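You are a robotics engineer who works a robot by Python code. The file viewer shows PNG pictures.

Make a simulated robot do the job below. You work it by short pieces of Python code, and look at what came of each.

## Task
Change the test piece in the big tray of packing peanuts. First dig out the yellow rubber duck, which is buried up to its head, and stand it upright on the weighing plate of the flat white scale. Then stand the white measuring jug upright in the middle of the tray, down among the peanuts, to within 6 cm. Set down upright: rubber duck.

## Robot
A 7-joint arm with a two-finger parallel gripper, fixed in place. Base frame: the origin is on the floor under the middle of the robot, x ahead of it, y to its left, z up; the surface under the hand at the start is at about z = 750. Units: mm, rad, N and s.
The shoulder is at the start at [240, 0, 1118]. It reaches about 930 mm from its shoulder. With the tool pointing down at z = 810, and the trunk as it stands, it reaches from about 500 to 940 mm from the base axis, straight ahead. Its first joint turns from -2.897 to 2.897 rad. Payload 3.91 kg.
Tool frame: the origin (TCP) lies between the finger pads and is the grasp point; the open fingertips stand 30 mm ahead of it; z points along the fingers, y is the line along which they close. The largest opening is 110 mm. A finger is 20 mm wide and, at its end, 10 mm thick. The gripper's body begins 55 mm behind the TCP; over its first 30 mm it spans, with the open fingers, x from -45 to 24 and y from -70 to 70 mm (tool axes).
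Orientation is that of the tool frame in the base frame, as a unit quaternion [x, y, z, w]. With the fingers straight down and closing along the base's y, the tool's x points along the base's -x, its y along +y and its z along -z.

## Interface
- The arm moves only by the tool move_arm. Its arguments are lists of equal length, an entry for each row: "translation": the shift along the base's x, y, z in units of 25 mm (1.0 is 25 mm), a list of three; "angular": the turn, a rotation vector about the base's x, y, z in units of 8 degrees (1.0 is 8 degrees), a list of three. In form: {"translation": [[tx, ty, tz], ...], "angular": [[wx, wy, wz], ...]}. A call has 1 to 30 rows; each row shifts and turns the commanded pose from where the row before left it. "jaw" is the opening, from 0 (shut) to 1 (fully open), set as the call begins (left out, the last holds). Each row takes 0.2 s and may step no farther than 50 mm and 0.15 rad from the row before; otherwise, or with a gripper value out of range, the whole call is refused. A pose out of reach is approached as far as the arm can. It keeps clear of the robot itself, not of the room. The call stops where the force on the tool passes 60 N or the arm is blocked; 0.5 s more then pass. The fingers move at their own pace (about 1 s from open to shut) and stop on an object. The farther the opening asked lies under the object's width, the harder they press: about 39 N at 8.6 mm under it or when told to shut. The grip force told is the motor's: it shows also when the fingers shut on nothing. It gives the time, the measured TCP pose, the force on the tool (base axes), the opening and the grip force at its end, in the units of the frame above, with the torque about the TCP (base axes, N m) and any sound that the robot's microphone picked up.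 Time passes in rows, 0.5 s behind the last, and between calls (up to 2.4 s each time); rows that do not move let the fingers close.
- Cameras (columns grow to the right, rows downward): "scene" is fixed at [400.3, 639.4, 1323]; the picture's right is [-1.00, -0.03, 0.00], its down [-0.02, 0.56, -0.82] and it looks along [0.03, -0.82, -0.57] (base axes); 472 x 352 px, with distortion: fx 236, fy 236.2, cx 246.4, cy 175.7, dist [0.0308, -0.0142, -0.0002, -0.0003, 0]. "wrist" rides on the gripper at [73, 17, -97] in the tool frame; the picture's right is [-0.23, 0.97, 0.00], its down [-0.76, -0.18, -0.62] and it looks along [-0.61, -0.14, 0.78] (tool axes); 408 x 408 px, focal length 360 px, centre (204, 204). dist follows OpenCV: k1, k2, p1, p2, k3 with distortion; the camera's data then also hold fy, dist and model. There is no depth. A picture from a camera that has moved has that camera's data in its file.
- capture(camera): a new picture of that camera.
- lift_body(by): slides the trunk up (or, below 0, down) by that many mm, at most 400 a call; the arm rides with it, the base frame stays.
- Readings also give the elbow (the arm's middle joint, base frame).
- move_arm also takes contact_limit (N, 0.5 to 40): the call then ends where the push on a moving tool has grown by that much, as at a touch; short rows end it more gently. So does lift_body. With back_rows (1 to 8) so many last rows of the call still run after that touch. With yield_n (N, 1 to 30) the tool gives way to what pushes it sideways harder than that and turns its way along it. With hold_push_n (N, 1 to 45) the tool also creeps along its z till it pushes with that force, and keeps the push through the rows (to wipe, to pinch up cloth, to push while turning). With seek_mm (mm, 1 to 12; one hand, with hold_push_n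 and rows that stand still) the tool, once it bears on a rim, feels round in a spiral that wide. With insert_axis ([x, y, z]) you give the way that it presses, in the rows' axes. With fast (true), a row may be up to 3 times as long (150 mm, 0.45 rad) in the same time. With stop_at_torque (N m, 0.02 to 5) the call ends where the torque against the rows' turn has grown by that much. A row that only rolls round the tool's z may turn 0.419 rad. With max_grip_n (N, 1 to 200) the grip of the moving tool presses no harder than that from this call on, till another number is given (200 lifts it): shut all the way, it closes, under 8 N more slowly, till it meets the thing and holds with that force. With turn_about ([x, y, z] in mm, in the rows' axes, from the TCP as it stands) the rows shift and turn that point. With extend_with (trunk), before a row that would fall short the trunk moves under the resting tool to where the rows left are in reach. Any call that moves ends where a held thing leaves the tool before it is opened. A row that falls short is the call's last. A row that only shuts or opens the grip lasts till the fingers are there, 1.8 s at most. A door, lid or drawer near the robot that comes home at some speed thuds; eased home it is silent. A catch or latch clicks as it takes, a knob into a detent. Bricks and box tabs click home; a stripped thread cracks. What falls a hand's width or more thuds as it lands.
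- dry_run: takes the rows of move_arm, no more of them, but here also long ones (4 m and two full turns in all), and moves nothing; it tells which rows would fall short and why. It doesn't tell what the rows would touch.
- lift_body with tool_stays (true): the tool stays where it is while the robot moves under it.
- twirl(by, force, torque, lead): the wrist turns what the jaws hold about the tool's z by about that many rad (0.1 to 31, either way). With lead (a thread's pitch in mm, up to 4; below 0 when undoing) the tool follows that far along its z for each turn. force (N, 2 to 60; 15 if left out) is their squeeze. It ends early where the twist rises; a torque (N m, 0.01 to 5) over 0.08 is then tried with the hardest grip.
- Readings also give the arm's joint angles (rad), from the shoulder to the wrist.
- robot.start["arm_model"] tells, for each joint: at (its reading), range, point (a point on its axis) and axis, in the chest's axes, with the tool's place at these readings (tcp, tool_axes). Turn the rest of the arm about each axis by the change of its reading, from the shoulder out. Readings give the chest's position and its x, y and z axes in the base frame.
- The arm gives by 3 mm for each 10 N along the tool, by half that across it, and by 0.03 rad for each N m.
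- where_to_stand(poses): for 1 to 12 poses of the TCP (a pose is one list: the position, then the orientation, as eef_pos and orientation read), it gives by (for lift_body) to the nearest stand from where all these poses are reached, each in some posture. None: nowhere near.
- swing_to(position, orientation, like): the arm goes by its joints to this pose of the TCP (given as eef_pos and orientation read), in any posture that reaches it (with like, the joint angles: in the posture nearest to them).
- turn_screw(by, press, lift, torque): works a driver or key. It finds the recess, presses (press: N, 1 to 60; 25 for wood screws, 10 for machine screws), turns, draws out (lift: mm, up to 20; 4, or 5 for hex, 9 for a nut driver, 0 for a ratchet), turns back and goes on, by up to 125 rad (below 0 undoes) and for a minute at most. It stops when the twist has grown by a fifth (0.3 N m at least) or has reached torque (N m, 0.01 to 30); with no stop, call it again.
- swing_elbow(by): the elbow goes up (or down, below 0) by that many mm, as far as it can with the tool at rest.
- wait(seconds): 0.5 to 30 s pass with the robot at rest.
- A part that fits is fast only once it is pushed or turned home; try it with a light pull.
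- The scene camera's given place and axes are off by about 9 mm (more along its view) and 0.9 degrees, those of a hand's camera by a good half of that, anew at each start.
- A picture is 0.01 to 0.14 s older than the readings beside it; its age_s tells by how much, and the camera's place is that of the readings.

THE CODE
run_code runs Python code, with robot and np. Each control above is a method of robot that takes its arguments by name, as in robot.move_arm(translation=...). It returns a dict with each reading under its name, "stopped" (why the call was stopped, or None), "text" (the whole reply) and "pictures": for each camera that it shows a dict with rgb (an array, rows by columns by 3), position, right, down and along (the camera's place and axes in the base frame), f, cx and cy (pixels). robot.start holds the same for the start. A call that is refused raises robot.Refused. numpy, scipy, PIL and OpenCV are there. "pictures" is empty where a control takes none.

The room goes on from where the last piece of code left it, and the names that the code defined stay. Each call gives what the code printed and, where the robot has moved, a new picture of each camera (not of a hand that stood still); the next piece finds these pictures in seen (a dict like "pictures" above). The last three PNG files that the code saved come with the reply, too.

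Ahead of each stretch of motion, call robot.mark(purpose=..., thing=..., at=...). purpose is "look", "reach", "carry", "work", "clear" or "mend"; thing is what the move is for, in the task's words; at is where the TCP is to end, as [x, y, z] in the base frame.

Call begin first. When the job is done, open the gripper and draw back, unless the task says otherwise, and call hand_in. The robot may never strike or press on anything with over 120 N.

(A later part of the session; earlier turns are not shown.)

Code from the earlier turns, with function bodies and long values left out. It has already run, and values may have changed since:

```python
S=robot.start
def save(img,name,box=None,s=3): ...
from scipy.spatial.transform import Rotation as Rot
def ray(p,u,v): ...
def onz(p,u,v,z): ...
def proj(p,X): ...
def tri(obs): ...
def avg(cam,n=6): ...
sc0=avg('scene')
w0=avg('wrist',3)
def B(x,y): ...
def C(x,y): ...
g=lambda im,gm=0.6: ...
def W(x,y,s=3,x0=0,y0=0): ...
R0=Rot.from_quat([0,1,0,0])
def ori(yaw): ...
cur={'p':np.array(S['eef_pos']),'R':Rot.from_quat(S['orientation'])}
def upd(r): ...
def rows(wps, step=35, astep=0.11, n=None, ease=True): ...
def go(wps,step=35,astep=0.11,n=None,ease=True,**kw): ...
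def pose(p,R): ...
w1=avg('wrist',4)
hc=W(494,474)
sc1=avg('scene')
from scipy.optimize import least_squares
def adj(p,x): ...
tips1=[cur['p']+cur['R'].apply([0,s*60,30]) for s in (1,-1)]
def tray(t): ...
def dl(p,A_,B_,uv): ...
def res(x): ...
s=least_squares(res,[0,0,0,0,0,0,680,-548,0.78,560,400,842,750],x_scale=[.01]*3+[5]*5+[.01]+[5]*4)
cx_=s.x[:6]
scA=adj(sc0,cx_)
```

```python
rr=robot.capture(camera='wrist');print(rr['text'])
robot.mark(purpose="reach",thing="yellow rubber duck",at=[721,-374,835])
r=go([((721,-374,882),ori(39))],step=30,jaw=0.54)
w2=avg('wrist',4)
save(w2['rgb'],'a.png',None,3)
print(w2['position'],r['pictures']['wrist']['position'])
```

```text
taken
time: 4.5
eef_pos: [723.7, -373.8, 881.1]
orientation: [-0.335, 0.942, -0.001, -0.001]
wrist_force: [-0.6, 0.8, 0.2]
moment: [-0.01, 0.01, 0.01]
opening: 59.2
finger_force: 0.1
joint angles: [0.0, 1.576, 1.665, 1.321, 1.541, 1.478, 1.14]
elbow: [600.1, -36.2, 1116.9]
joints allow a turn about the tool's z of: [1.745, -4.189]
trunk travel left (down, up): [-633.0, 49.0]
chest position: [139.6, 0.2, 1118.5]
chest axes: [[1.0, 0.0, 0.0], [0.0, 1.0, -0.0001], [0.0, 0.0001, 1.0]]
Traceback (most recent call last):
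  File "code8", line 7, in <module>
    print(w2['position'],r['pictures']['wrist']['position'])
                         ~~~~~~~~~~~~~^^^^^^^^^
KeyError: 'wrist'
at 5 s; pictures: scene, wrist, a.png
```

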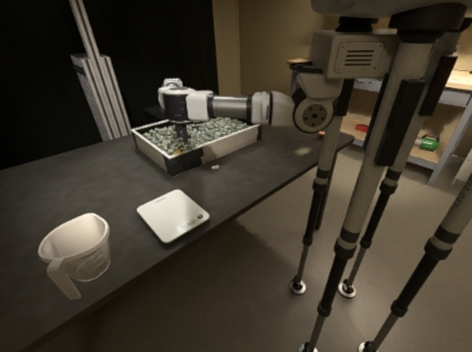

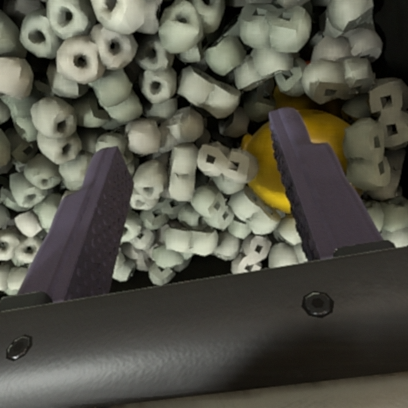

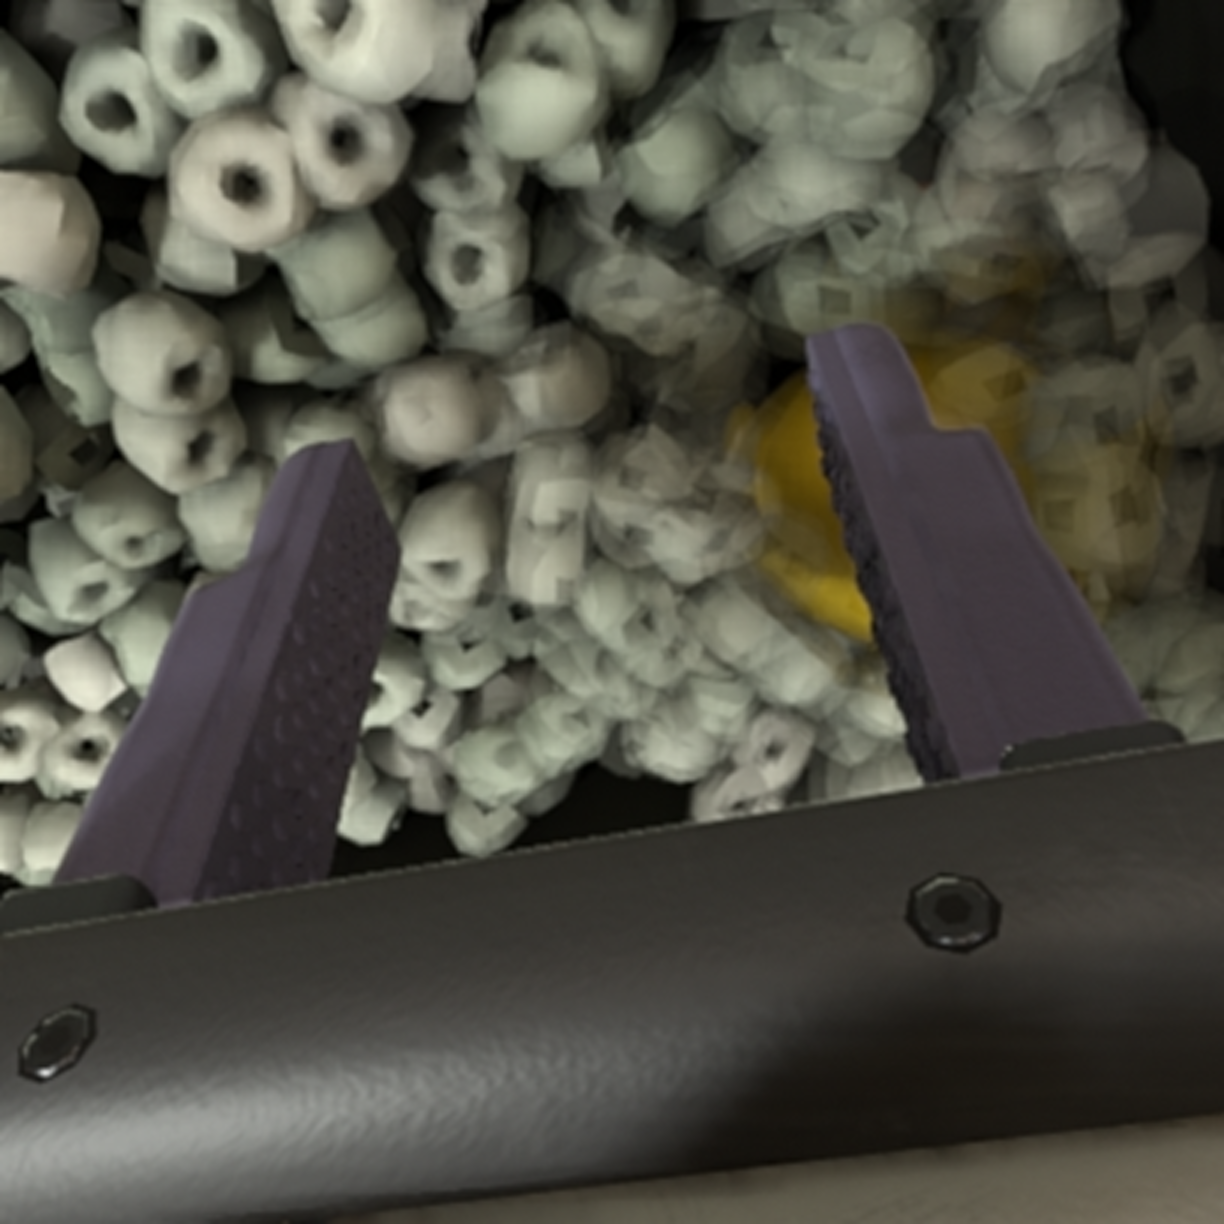

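```python
ps=[robot.capture(camera='wrist')['pictures']['wrist'] for i in range(4)]
print([float(np.abs(ps[i]['rgb'].astype(float)-ps[i+1]['rgb']).mean()) for i in range(3)], ps[-1]['position'])
save(np.vstack([np.hstack([ps[0]['rgb'],ps[1]['rgb']]),np.hstack([ps[2]['rgb'],ps[3]['rgb']])]),'a.png',None,1.6)
w2=ps[-1]
save(g(w2['rgb'],.7),'b.png',None,3)
sc2=avg('scene')
save(g(sc2['rgb'],.8),'c.png',(120,90,280,190),8)
```

```text
[5.5344418813276945, 8.26169622260669, 2.3990752755350506] [ 655.2 -407.2  977. ]
at 7 s; pictures: a.png, b.png, c.png
```

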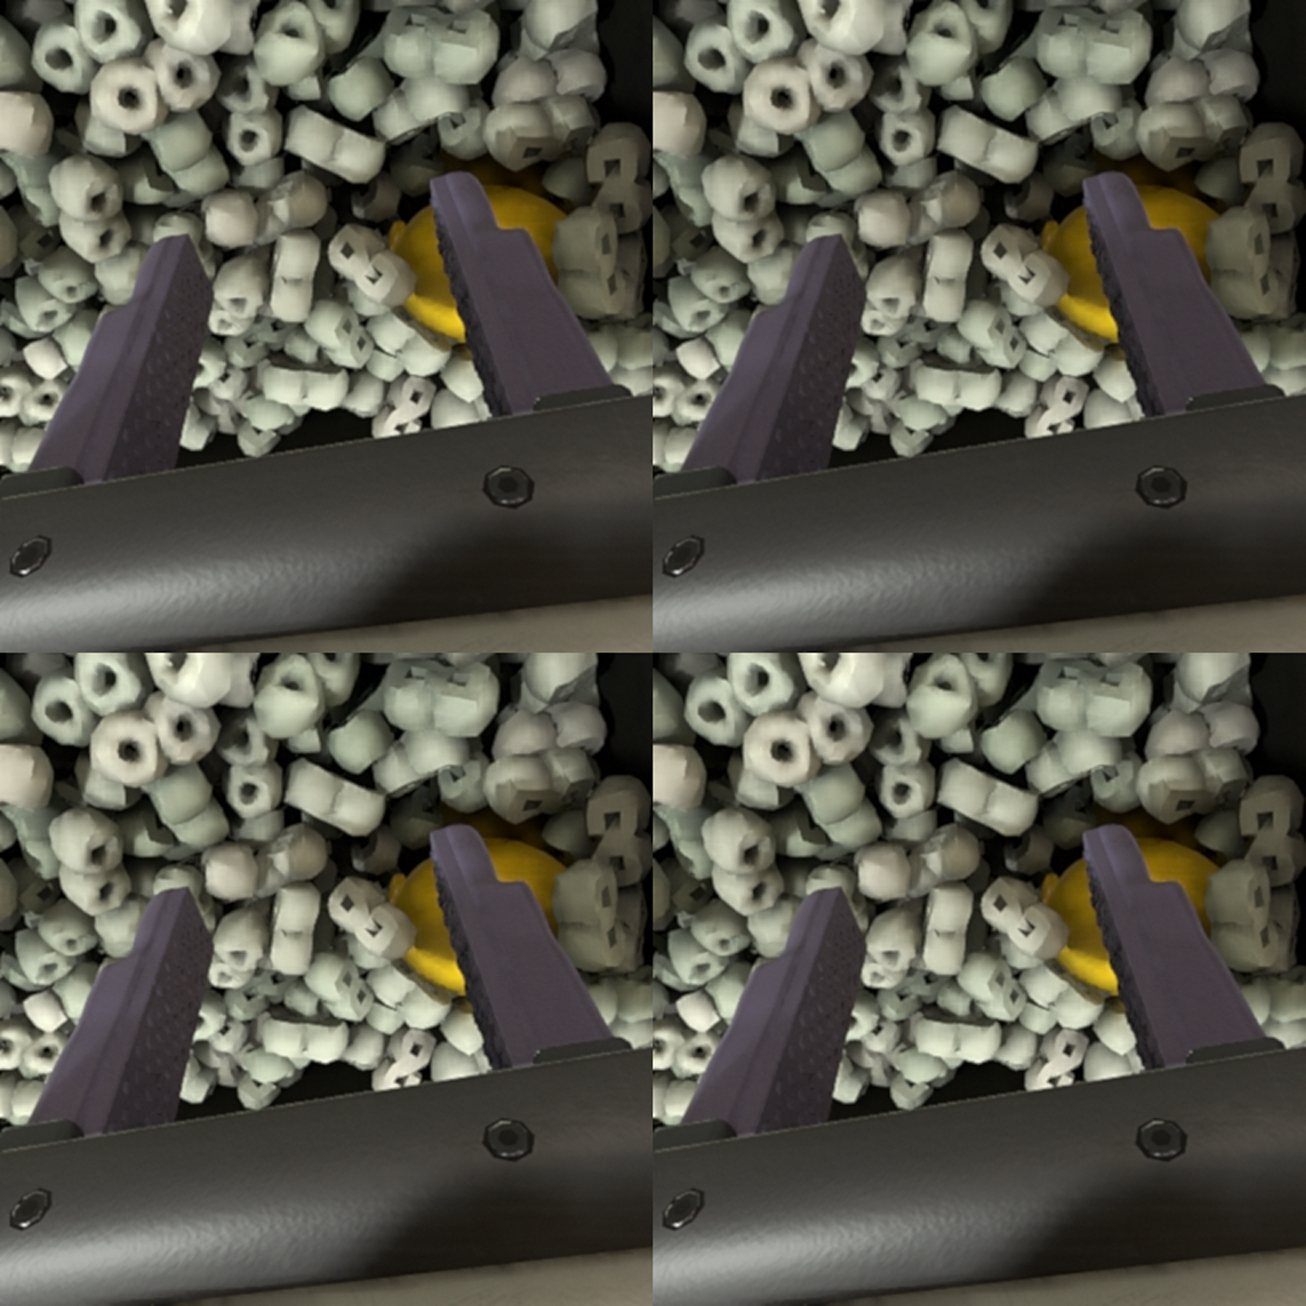

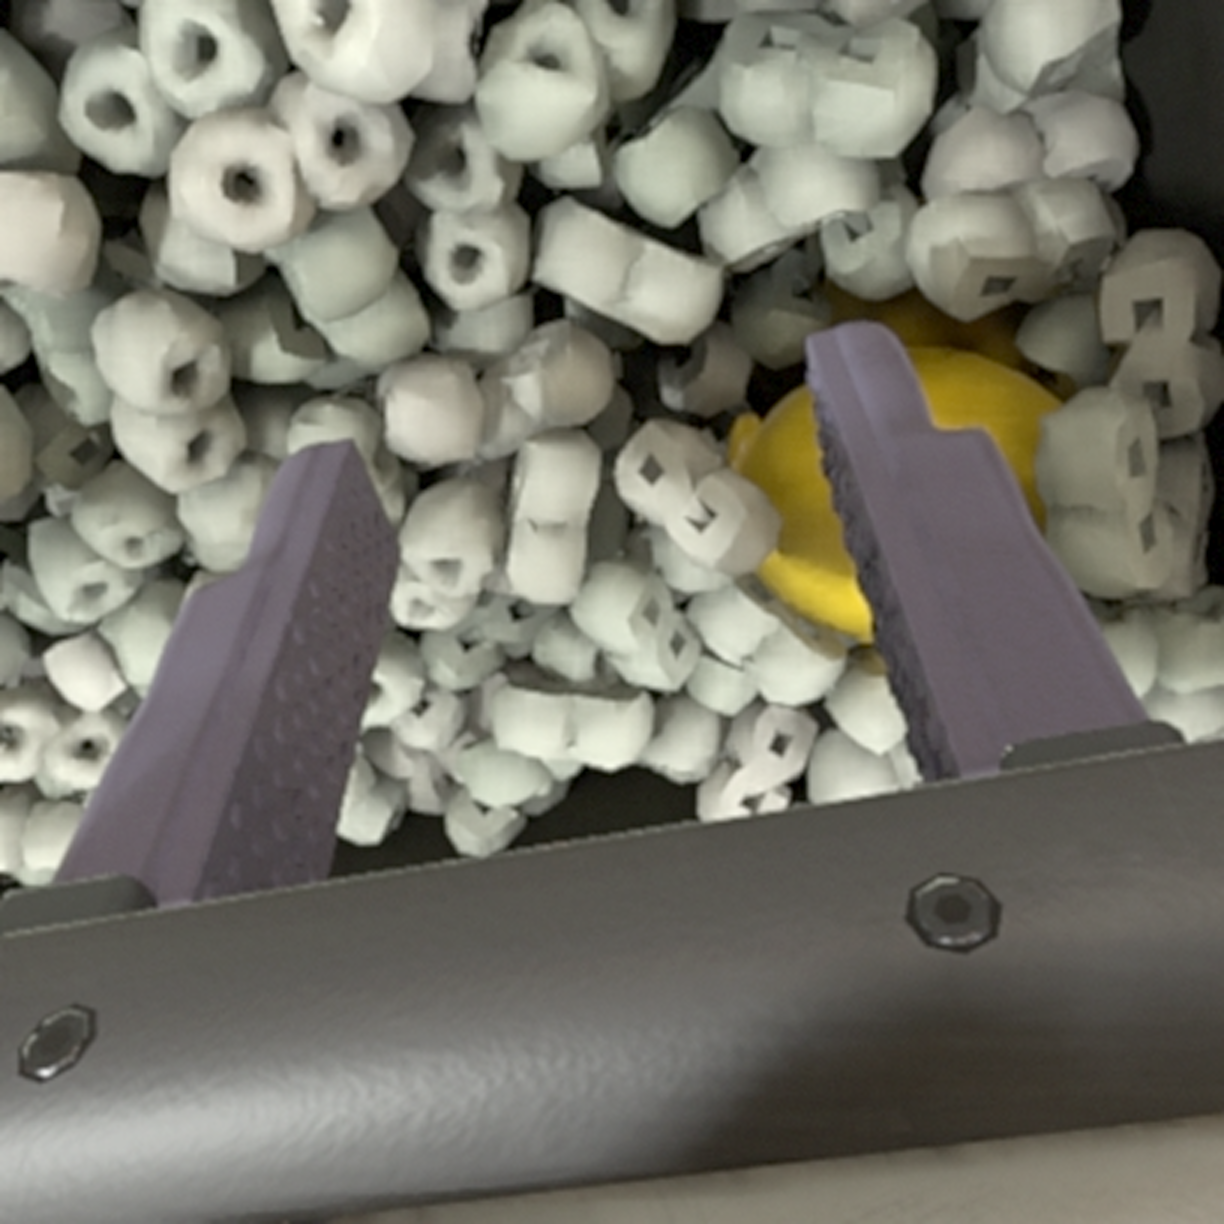

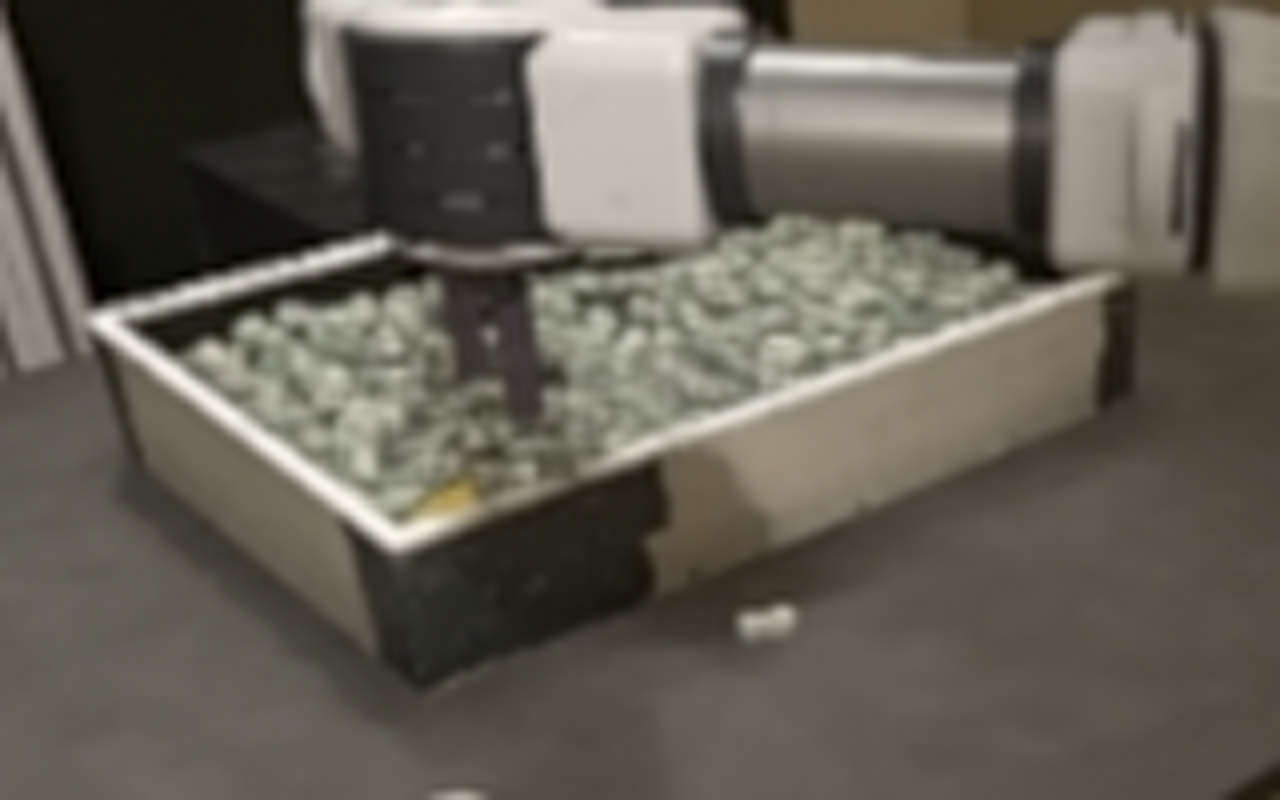

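```python
X=onz(w2,*W(905,490),805);print(X, tri([(w2,*W(905,490)),(scA,*B(450,510))]))
print('peanut',onz(scA,*B(767,622),758))
robot.mark(purpose="mend",thing="yellow rubber duck",at=[X[0]-25,X[1]-20,915])
r=go([((X[0]-25,X[1]-20,915),ori(39))],step=20,jaw=1.0)
w3=robot.capture(camera='wrist')['pictures']['wrist']
save(g(w3['rgb'],.7),'b.png',None,3)
```

```text
[ 727.8  -311.45  805.  ] (array([ 734.44, -310.69,  807.99]), [7.3, 7.3])
peanut [ 559.67 -278.56  758.  ]
time: 8.3
eef_pos: [702.8, -334.1, 914.2]
orientation: [-0.334, 0.942, -0.002, 0.002]
wrist_force: [-0.2, 0.2, 0.1]
moment: [0.01, 0.03, -0.04]
opening: 109.7
finger_force: 0.1
joint angles: [-0.138, 1.604, 1.614, 1.529, 1.539, 1.524, 1.072]
elbow: [601.6, 13.2, 1133.3]
joints allow a turn about the tool's z of: [1.92, -4.014]
trunk travel left (down, up): [-633.0, 49.0]
chest position: [139.9, 0.4, 1122.6]
chest axes: [[1.0, 0.0, 0.0], [0.0, 1.0, 0.0], [0.0, 0.0, 1.0]]
at 8 s; pictures: scene, wrist, b.png
```

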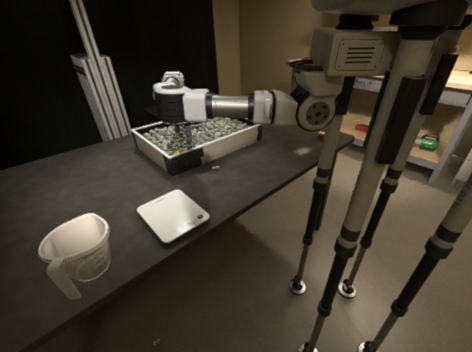

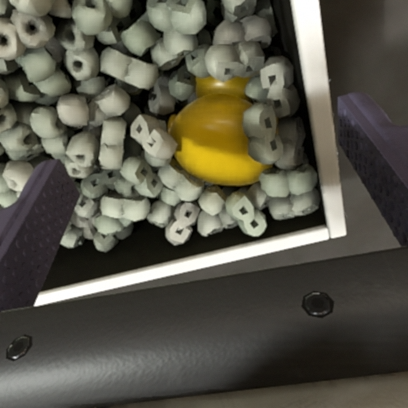

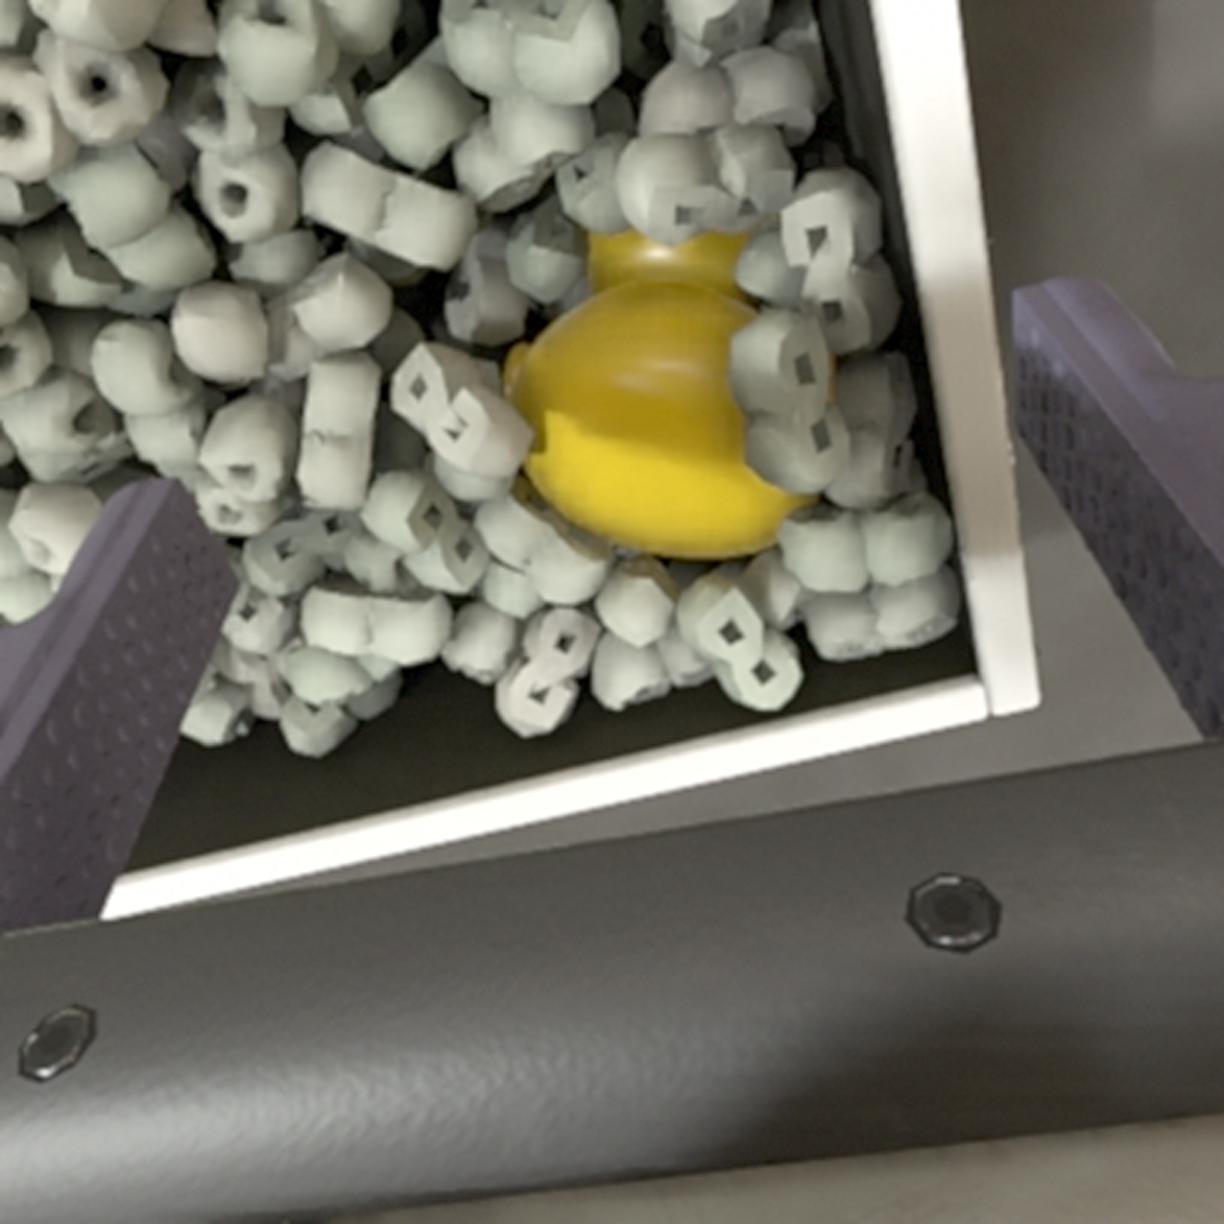

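```python
w3=avg('wrist',6)
sc3=avg('scene',6)
save(g(w3['rgb'],.8),'a.png',(150,55,300,205),8)
d=np.abs(sc3['rgb'].astype(float)-sc0['rgb']).sum(2)
save(g(sc3['rgb'],.55),'b.png',None,3)
save(g(sc3['rgb'],.8),'c.png',(160,130,210,170),22)
print(w3['position'])
print('wing',tri([(w2,*W(742,416)),(w3,*W(518,345))]))
print('peanut left',tri([(w2,*W(652,468)),(w3,*W(418,387))]))
print('peanut right',tri([(w2,*W(1136,457)),(w3,*W(806,369))]))
print('peanut top',tri([(w2,*W(997,286)),(w3,*W(686,215))]))
print('floor',onz(scA,156,342,8))
```

```text
[ 633.9 -365.6 1011.7]
wing (array([ 735.6 , -340.3 ,  787.81]), [0.5, 0.5])
peanut left (array([ 741.8 , -357.74,  811.46]), [0.8, 0.8])
peanut right (array([ 697.3 , -296.3 ,  830.14]), [0.8, 0.8])
peanut top (array([ 687.18, -325.83,  814.9 ]), [0.2, 0.2])
floor [849.8  132.68   8.  ]
at 9 s; pictures: a.png, b.png, c.png
```

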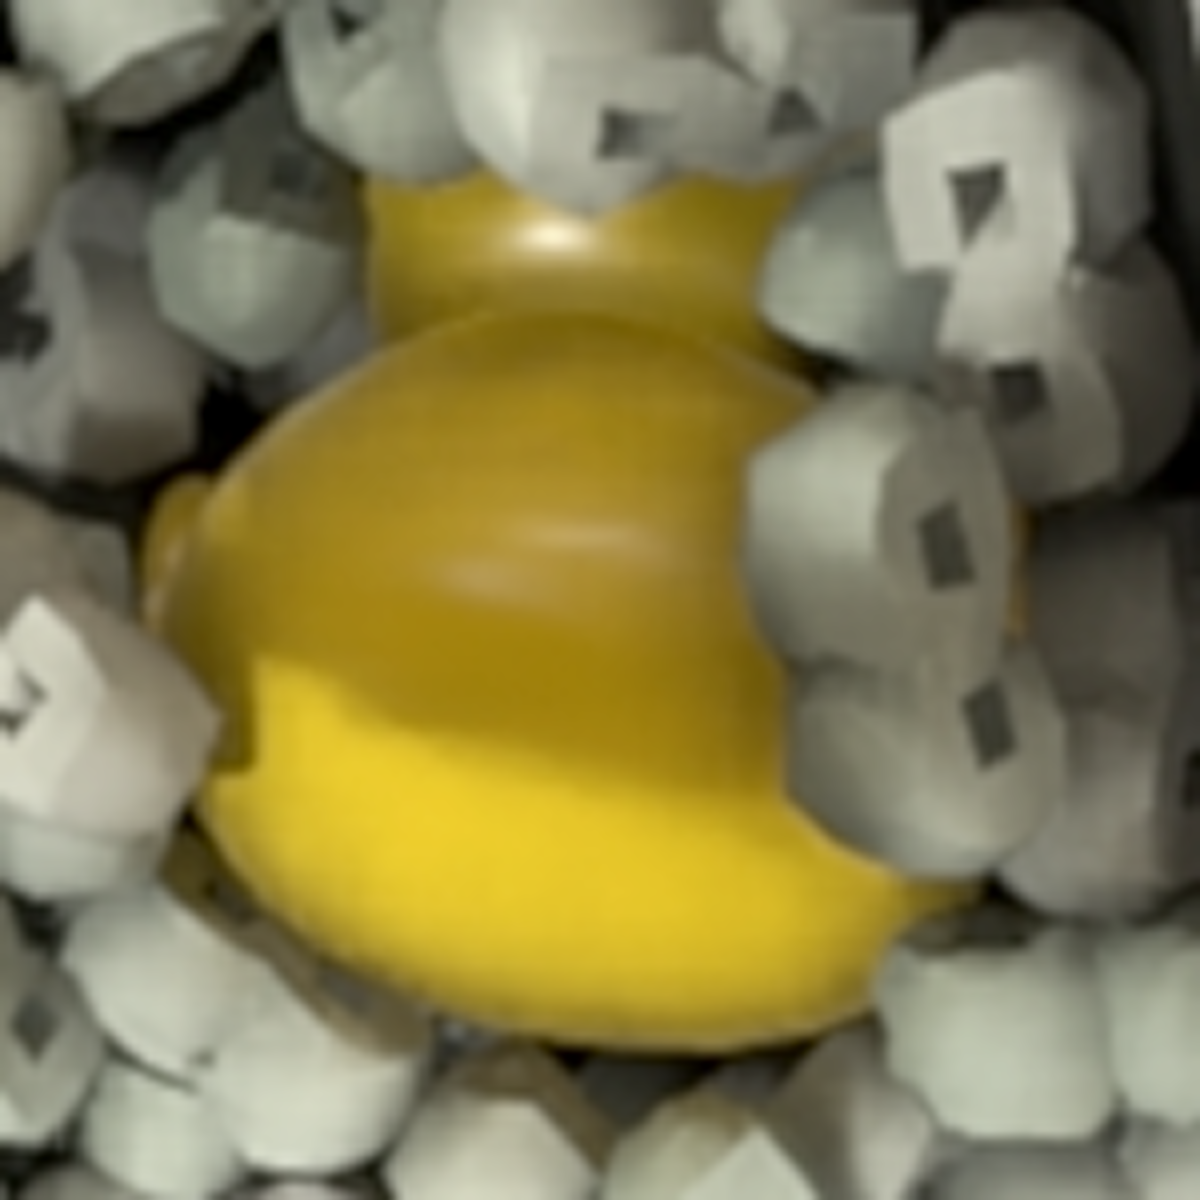

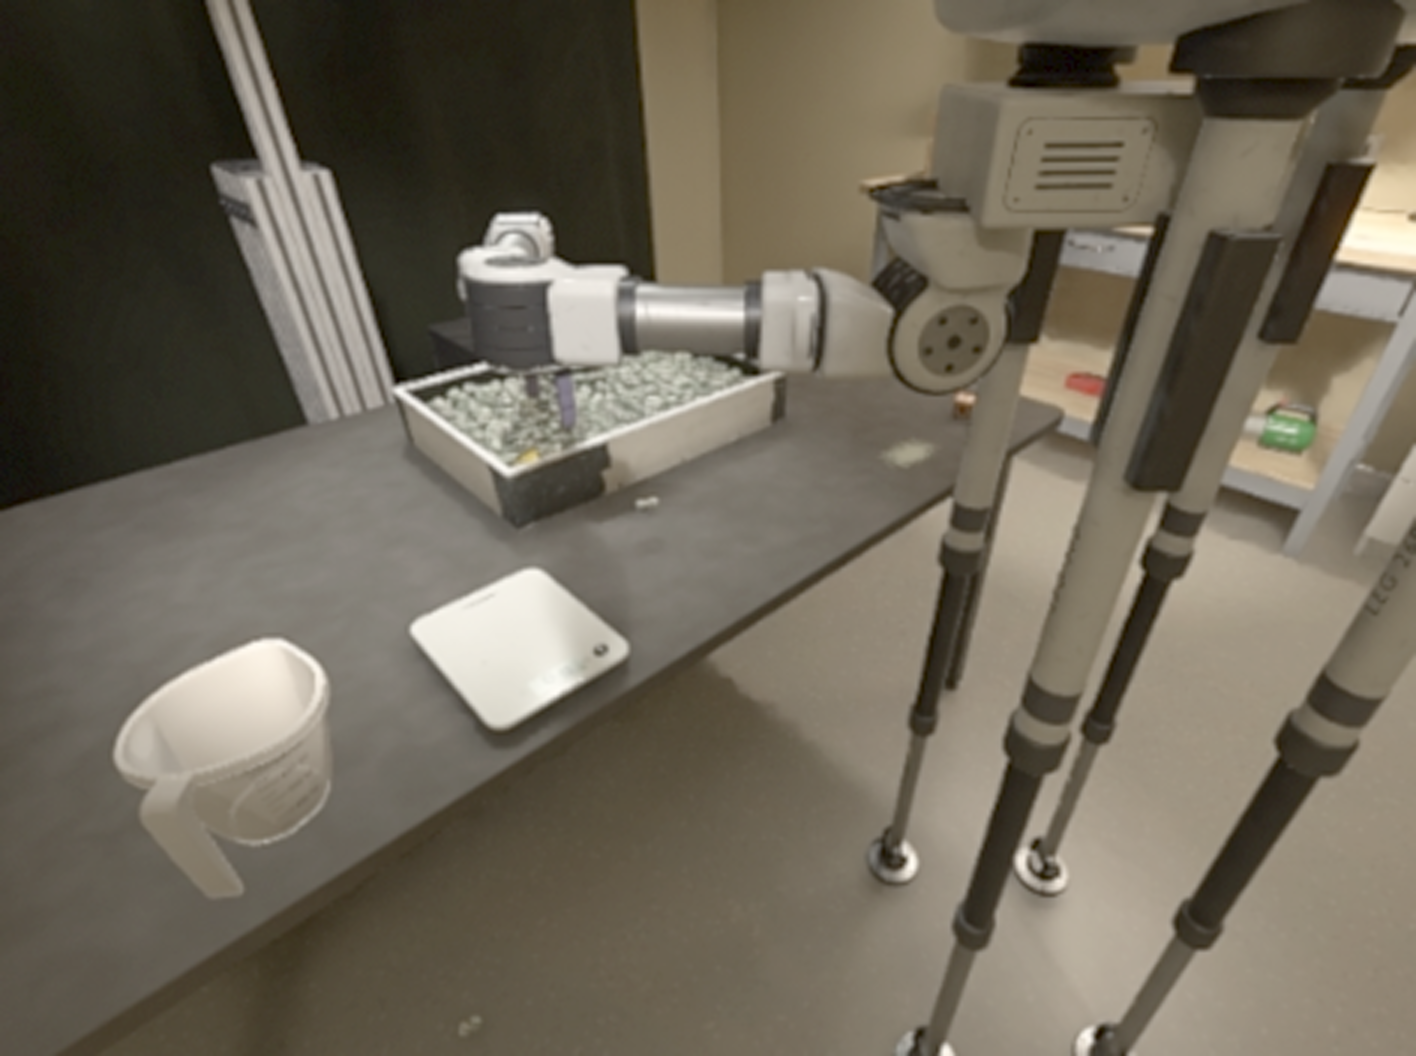

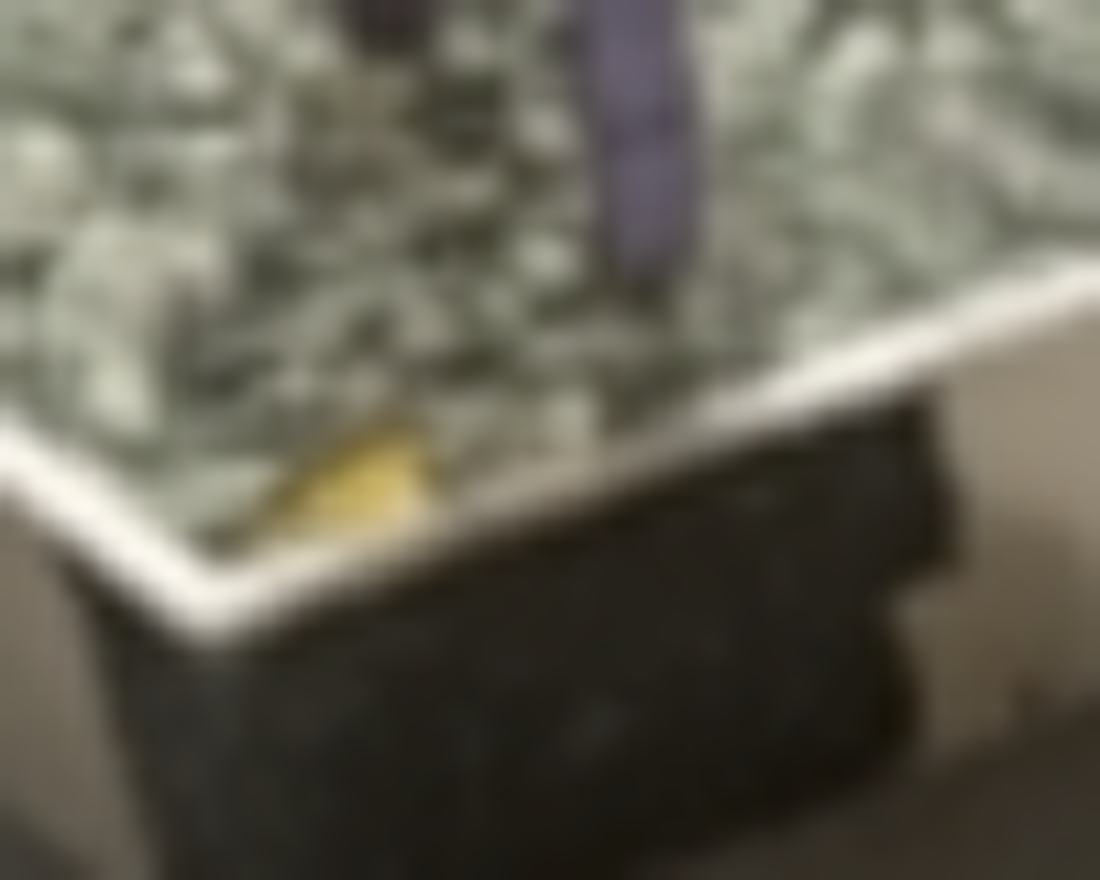

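```python
Z=lambda x,y:W(x,y,8,150,55)
Sx=lambda x,y:W(x,y,22,160,130)
cor,e=tri([(w1,*W(890,783)),(w3,*W(980,675))]);print('inner corner',cor,e)
print(onz(w3,*W(980,675),841),onz(w3,*W(868,0),841),onz(w3,*W(120,877),841),onz(w3,*W(960,0),841))
c0=onz(w3,*W(980,675),841)
hh=np.array([np.cos(np.radians(44.4)),np.sin(np.radians(44.4)),0]);nn=np.array([hh[1],-hh[0],0])
def loc(X): return np.array([(X-c0)@hh,(X-c0)@nn,X[2]])
def glob(h,n,z): return c0*[1,1,0]+h*hh+n*nn+[0,0,z]
for nm,o in [('tail',[(w3,*Z(560,310)),(w2,*W(915,347))]),('tail s',[(w3,*Z(560,330)),(scA,*Sx(405,430))]),('wing',[(w2,*W(742,416)),(w3,*W(518,345))])]:
    X,e=tri(o);print(nm,X,loc(X),e)
print('cam',loc(w3['position']),loc(w2['position']))
for z in (775,790,805,820,835):
    print(z,*[loc(onz(w3,*Z(*q),z))[:2] for q in [(145,590),(1030,560),(560,310),(620,1050),(365,220),(810,200),(980,890),(200,800)]])
for q in [(405,425),(330,465),(245,535),(440,480)]:
    o,d=ray(scA,*Sx(*q));t=(42-loc(o)[1])/(d@nn);print(q,loc(o+t*d))
save(g(w2['rgb'],.7),'a.png',(225,75,385,235),7)
```

```text
inner corner [ 737.53 -231.62  842.51] [1.1, 1.1]
[ 737.95 -229.38  841.  ] [ 643.18 -322.33  841.  ] [ 888.2  -380.96  841.  ] [ 637.59 -310.83  841.  ]
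tail [ 708.46 -319.17  789.32] [-83.89  43.52 789.32] [0.5, 0.5]
tail s [ 716.01 -321.81  822.35] [-80.34  50.69 822.35] [16.2, 16.2]
wing [ 735.6  -340.3   787.81] [-79.29  77.61 787.81] [0.5, 0.5]
cam [-169.65   24.53 1011.7 ] [-183.53   69.15  977.  ]
775 [-64.9   88.05] [-42.65  11.88] [-77.89  45.02] [-2.41 61.7 ] [-90.32  58.1 ] [-80.3   22.76] [-9.76 23.27] [-42.99  91.34]
790 [-71.54  84.03] [-50.7   12.68] [-83.71  43.72] [-13.01  59.35] [-95.35  55.97] [-85.96  22.87] [-19.89  23.35] [-51.01  87.1 ]
805 [-78.18  80.  ] [-58.75  13.48] [-89.52  42.42] [-23.6   56.99] [-100.38   53.84] [-91.62  22.98] [-30.02  23.43] [-59.04  82.87]
820 [-84.81  75.98] [-66.79  14.28] [-95.34  41.12] [-34.2   54.63] [-105.4    51.72] [-97.28  23.1 ] [-40.15  23.51] [-67.07  78.64]
835 [-91.45  71.95] [-74.84  15.08] [-101.15   39.82] [-44.8   52.28] [-110.43   49.59] [-102.94   23.21] [-50.29  23.59] [-75.09  74.4 ]
(405, 425) [-59.99  42.   838.7 ]
(330, 465) [-42.63  42.   835.84]
(245, 535) [-22.25  42.   827.45]
(440, 480) [-65.32  42.   824.17]
at 9 s; pictures: a.png
```

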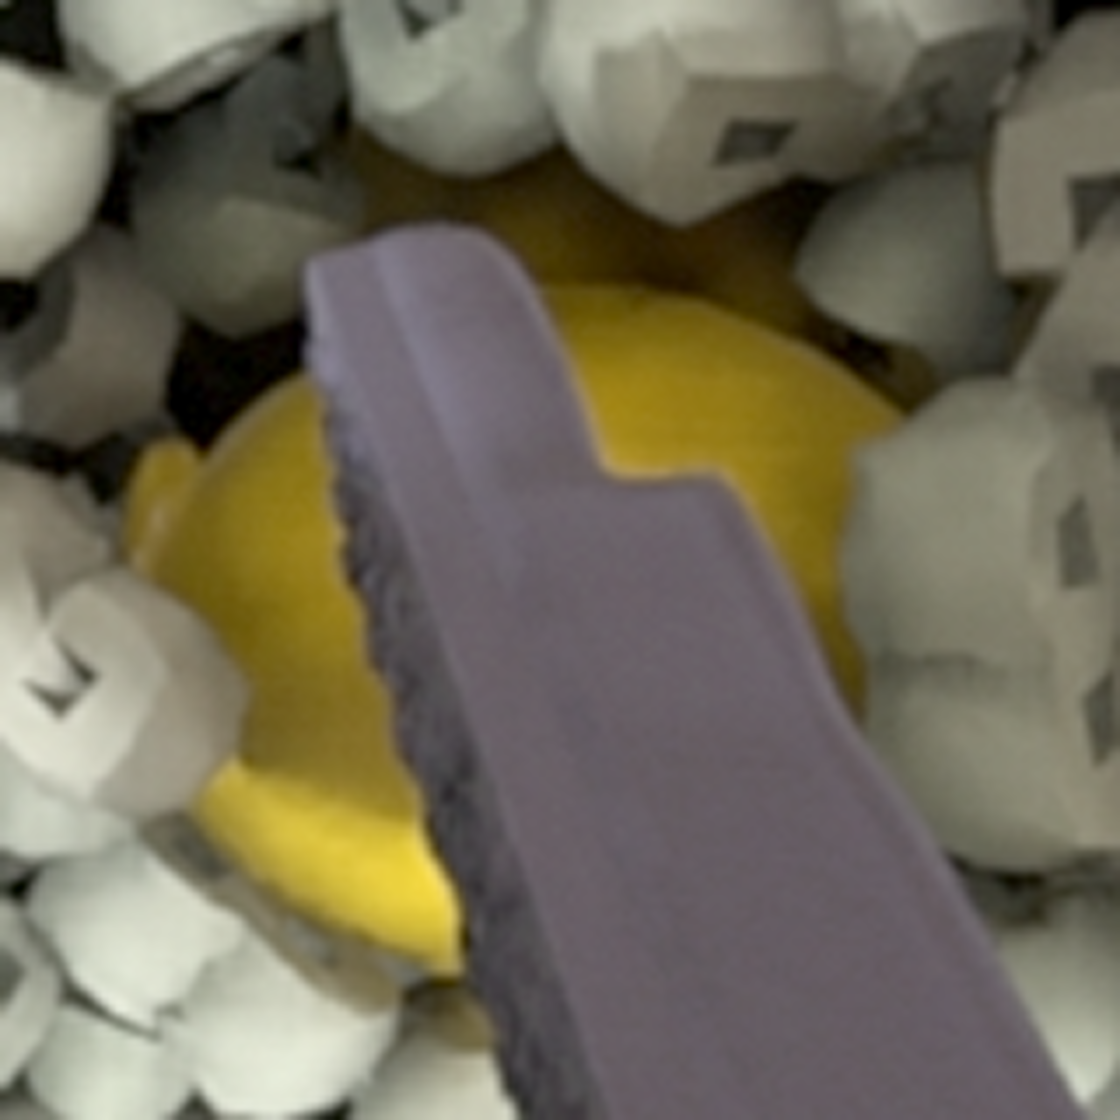

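```python
# wrist camera in tool frame
Rt=cur['R']; wt=dict(w3)
wt['position']=Rt.inv().apply(w3['position']-cur['p'])
for k in('right','down','along'): wt[k]=Rt.inv().apply(w3[k])
print(wt['position'],wt['along'])
R_=Rot.from_quat(S['orientation']);wt['position']=R_.inv().apply(w0['position']-np.array(S['eef_pos']))
for k in('right','down','along'): wt[k]=R_.inv().apply(w0[k])
print(wt['position'],wt['along'])
def tool_from_cam(p):
    M=np.stack([p[k] for k in('right','down','along')],1)@np.stack([wt[k] for k in('right','down','along')],0)
    R=Rot.from_matrix(M);return p['position']-R.apply(wt['position']),R
print(tool_from_cam(w3)[0],tool_from_cam(w2)[0])
def onx(u,v,x): o,d=ray(wt,u,v);return o+d*(x-o[0])/d[0]
def ony(u,v,y): o,d=ray(wt,u,v);return o+d*(y-o[1])/d[1]
Y=lambda x,y:W(x,y,7,225,75)
print('left inner face',[ony(*W(*q),-29.6) for q in [(352,440),(400,545),(200,895),(332,870)]])
print('right finger',[onx(*Y(*q),10) for q in [(305,265),(490,240),(605,470),(720,480)]],onx(*W(1140,720),10),onx(*W(955,775),10))
def lean(az,al): # fingers lean by al toward azimuth az, camera behind
    return Rot.from_euler('z',az,degrees=True)*Rot.from_euler('y',-al,degrees=True)*R0
Rg=lean(32,25);dg=Rg.apply([0,0,1]);G=glob(-58,50,803);print(dg,G)
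print(robot.dry_run(**rows([(G-89*dg,Rg),(G-24*dg,Rg)]))['text'])
for az in (180,135,90,45,0,-90):
    Rp=lean(az,-65);dp=Rp.apply([0,0,1]);P=np.array([667,33,800])-24*dp
    print(az,dp,robot.dry_run(**rows([(P+[0,0,100],Rp),(P,Rp)],step=50,astep=.15))['text'])
```

```text
[ 73.12  18.44 -97.77] [-0.61 -0.14  0.78]
[ 72.3   14.91 -97.23] [-0.61 -0.14  0.78]
[ 700.04 -332.17  914.69] [ 720.86 -373.6   879.72]
left inner face [array([ 16.85, -29.6 ,  16.76]), array([  0.63, -29.6 ,  17.54]), array([ 14.92, -29.6 , -47.59]), array([ -2.38, -29.6 , -32.08])]
right finger [array([10.  , 26.01, 32.11]), array([10.  , 35.67, 30.36]), array([10.  , 35.84,  5.02]), array([10.  , 40.24,  2.26])] [ 10.    39.98 -40.66] [ 10.    26.15 -43.1 ]
[ 0.36  0.22 -0.91] [ 731.49 -305.68  803.  ]
every row is in reach
180 [ 0.91 -0.   -0.42] would fall short: row 16, 17, 18, 19, 22 (row 16: joint 4 at its end (1 is at the shoulder); short by 20.0 mm and 0.14 rad; another posture of the arm reaches the last pose; with extend_with the robot looks for a place from which the rows are in reach)
135 [ 0.64 -0.64 -0.42] every row is in reach
90 [-0.   -0.91 -0.42] every row is in reach
45 [-0.64 -0.64 -0.42] every row is in reach
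0 [-0.91  0.   -0.42] every row is in reach
-90 [-0.    0.91 -0.42] would fall short: row 16, 17, 18 (row 16: joint 6, 7 at its end (1 is at the shoulder); short by 14.0 mm and 0.105 rad; another posture of the arm reaches the last pose; with extend_with the robot looks for a place from which the rows are in reach)
at 9 s; pictures: scene, wrist
```

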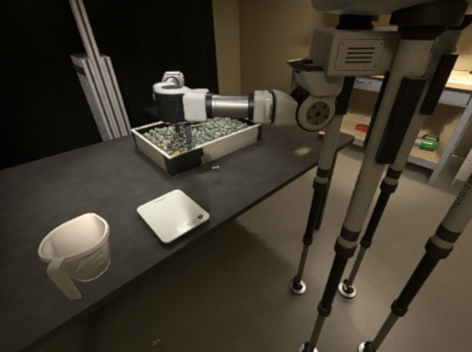

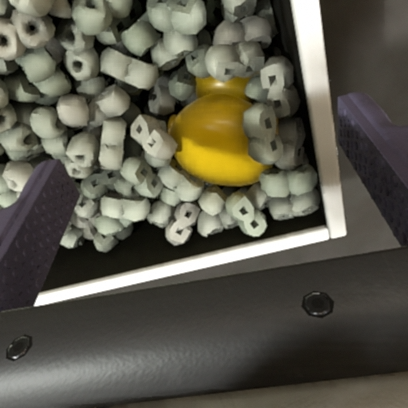

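```python
wt['position']=np.array([73,17,-97.])
def resw(x):
    c=adj(wt,x[:6]);a=x[6];e=[x[:3]/0.006,x[3:6]/3.5,[(a-10)/1.5]]
    for X,q in [((a,-55,30),(178,480)),((-a,-55,30),(237,580)),((a,55,30),(1015,292)),((-a,55,30),(1017,425)),((a,-29.6,30),(352,440)),((-a,-29.6,30),(400,545)),((a,29.6,30),(807,338))]:
        e.append((proj(c,X)[0]-W(*q))/1.)
    e.append([dl(c,(10,-29.6,30),(10,-29.6,-30),W(200,895))/2,dl(c,(10,29.6,30),(10,29.6,-30),W(955,775))/2,dl(c,(-10,-29.6,30),(-10,-29.6,-30),W(332,870))/2])
    return np.concatenate(e)
sw=least_squares(resw,[0,0,0,0,0,0,10],x_scale=[.01]*3+[5]*4);print(sw.x,np.degrees(sw.x[:3]),sw.fun)
wc=adj(wt,sw.x[:6])
def camat(p,R,img=None):
    q=dict(wc);q['position']=np.array(p)+R.apply(wc['position'])
    for k in('right','down','along'): q[k]=R.apply(wc[k])
    q['rgb']=img;return q
def fix(w):
    p,R=tool_from_cam(w);return camat(p,R,w['rgb'])
for w in (w0,w1,w2,w3):
    p,R=tool_from_cam(w);print(p,(R*R0.inv()).as_euler('ZYX',degrees=True))
f3=fix(w3);f2=fix(w2);f1=fix(w1);f0=fix(w0)
print(tri([(f1,*W(890,783)),(f3,*W(980,675))]))
print(onz(f3,*W(980,675),841),onz(f3,*W(868,0),841),onz(f1,*W(818,0),841),onz(f1,*W(890,783),841))
def onx(u,v,x): o,d=ray(wc,u,v);return o+d*(x-o[0])/d[0]
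print('right finger',[onx(*Y(*q),10) for q in [(305,265),(490,240),(605,470),(720,480)]],onx(*W(1140,720),10),onx(*W(955,775),10))
```

```text
[-0.01 -0.01  0.   -2.14  1.27  1.94  9.01] [-0.32 -0.49  0.14] [-0.94 -1.43  0.39 -0.61  0.36  0.55 -0.66 -0.16 -0.74 -0.06  0.52  0.18
  0.6  -0.46 -0.7   1.13 -0.43  1.06  0.89 -0.51  0.64 -1.88  0.68 -0.24]
[ 341.   -440.79 1053.83] [-0.    0.   -0.11]
[ 644.44 -385.84  960.04] [44.74 -0.24 -0.11]
[ 722.72 -374.78  879.96] [39.07  0.09 -0.23]
[ 701.9  -333.36  914.93] [38.99 -0.08 -0.43]
(array([ 736.31, -231.28,  846.7 ]), [0.8, 0.8])
[ 739.49 -225.87  841.  ] [ 644.61 -318.76  841.  ] [ 591.75 -371.67  841.  ] [ 740.92 -226.83  841.  ]
right finger [array([10.  , 29.48, 28.45]), array([10.  , 38.73, 26.71]), array([10.  , 38.83,  2.73]), array([10.  , 43.05,  0.08])] [ 10.    42.72 -40.93] [ 10.    29.32 -43.17]
at 9 s; pictures: none, as the robot has not moved
```

```python
c0=np.array([739.5,-226.3,841])
cur['p']=np.array([702.4,-333.0,915.0]);cur['R']=tool_from_cam(w3)[1]
def go(wps,step=35,astep=0.11,n=None,ease=True,**kw):
    r=robot.move_arm(**rows(wps,step,astep,n,ease),**kw);upd(r);print(r['text'])
    if not r['stopped'] and np.linalg.norm(cur['p']-wps[-1][0])<5:
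        cur['p']=np.array(wps[-1][0],float);cur['R']=wps[-1][1]
    return r
G=glob(-58,50,803)
robot.mark(purpose="reach",thing="yellow rubber duck",at=list(G-24*dg))
print(G-89*dg)
r=go([(G-89*dg,Rg)],step=15,astep=.09,jaw=0.75)
w4=robot.capture(camera='wrist')['pictures']['wrist'];f4=fix(w4)
save(g(w4['rgb'],.8),'b.png',None,3)
```

```text
[ 701.15 -322.54  883.66]
time: 10.8
eef_pos: [701.8, -323.3, 884.2]
orientation: [-0.27, 0.938, 0.065, 0.208]
wrist_force: [-0.2, 0.1, -0.4]
moment: [0.01, 0.01, 0.01]
opening: 82.6
finger_force: 0.1
joint angles: [-0.037, 1.696, 1.826, 1.655, 1.822, 1.566, 0.942]
elbow: [598.1, -18.4, 1157.7]
joints allow a turn about the tool's z of: [2.094, -4.189]
trunk travel left (down, up): [-638.0, 44.0]
chest position: [139.9, 0.4, 1122.7]
chest axes: [[1.0, 0.0, 0.0], [0.0, 1.0, 0.0], [0.0, 0.0, 1.0]]
at 11 s; pictures: scene, wrist, b.png
```

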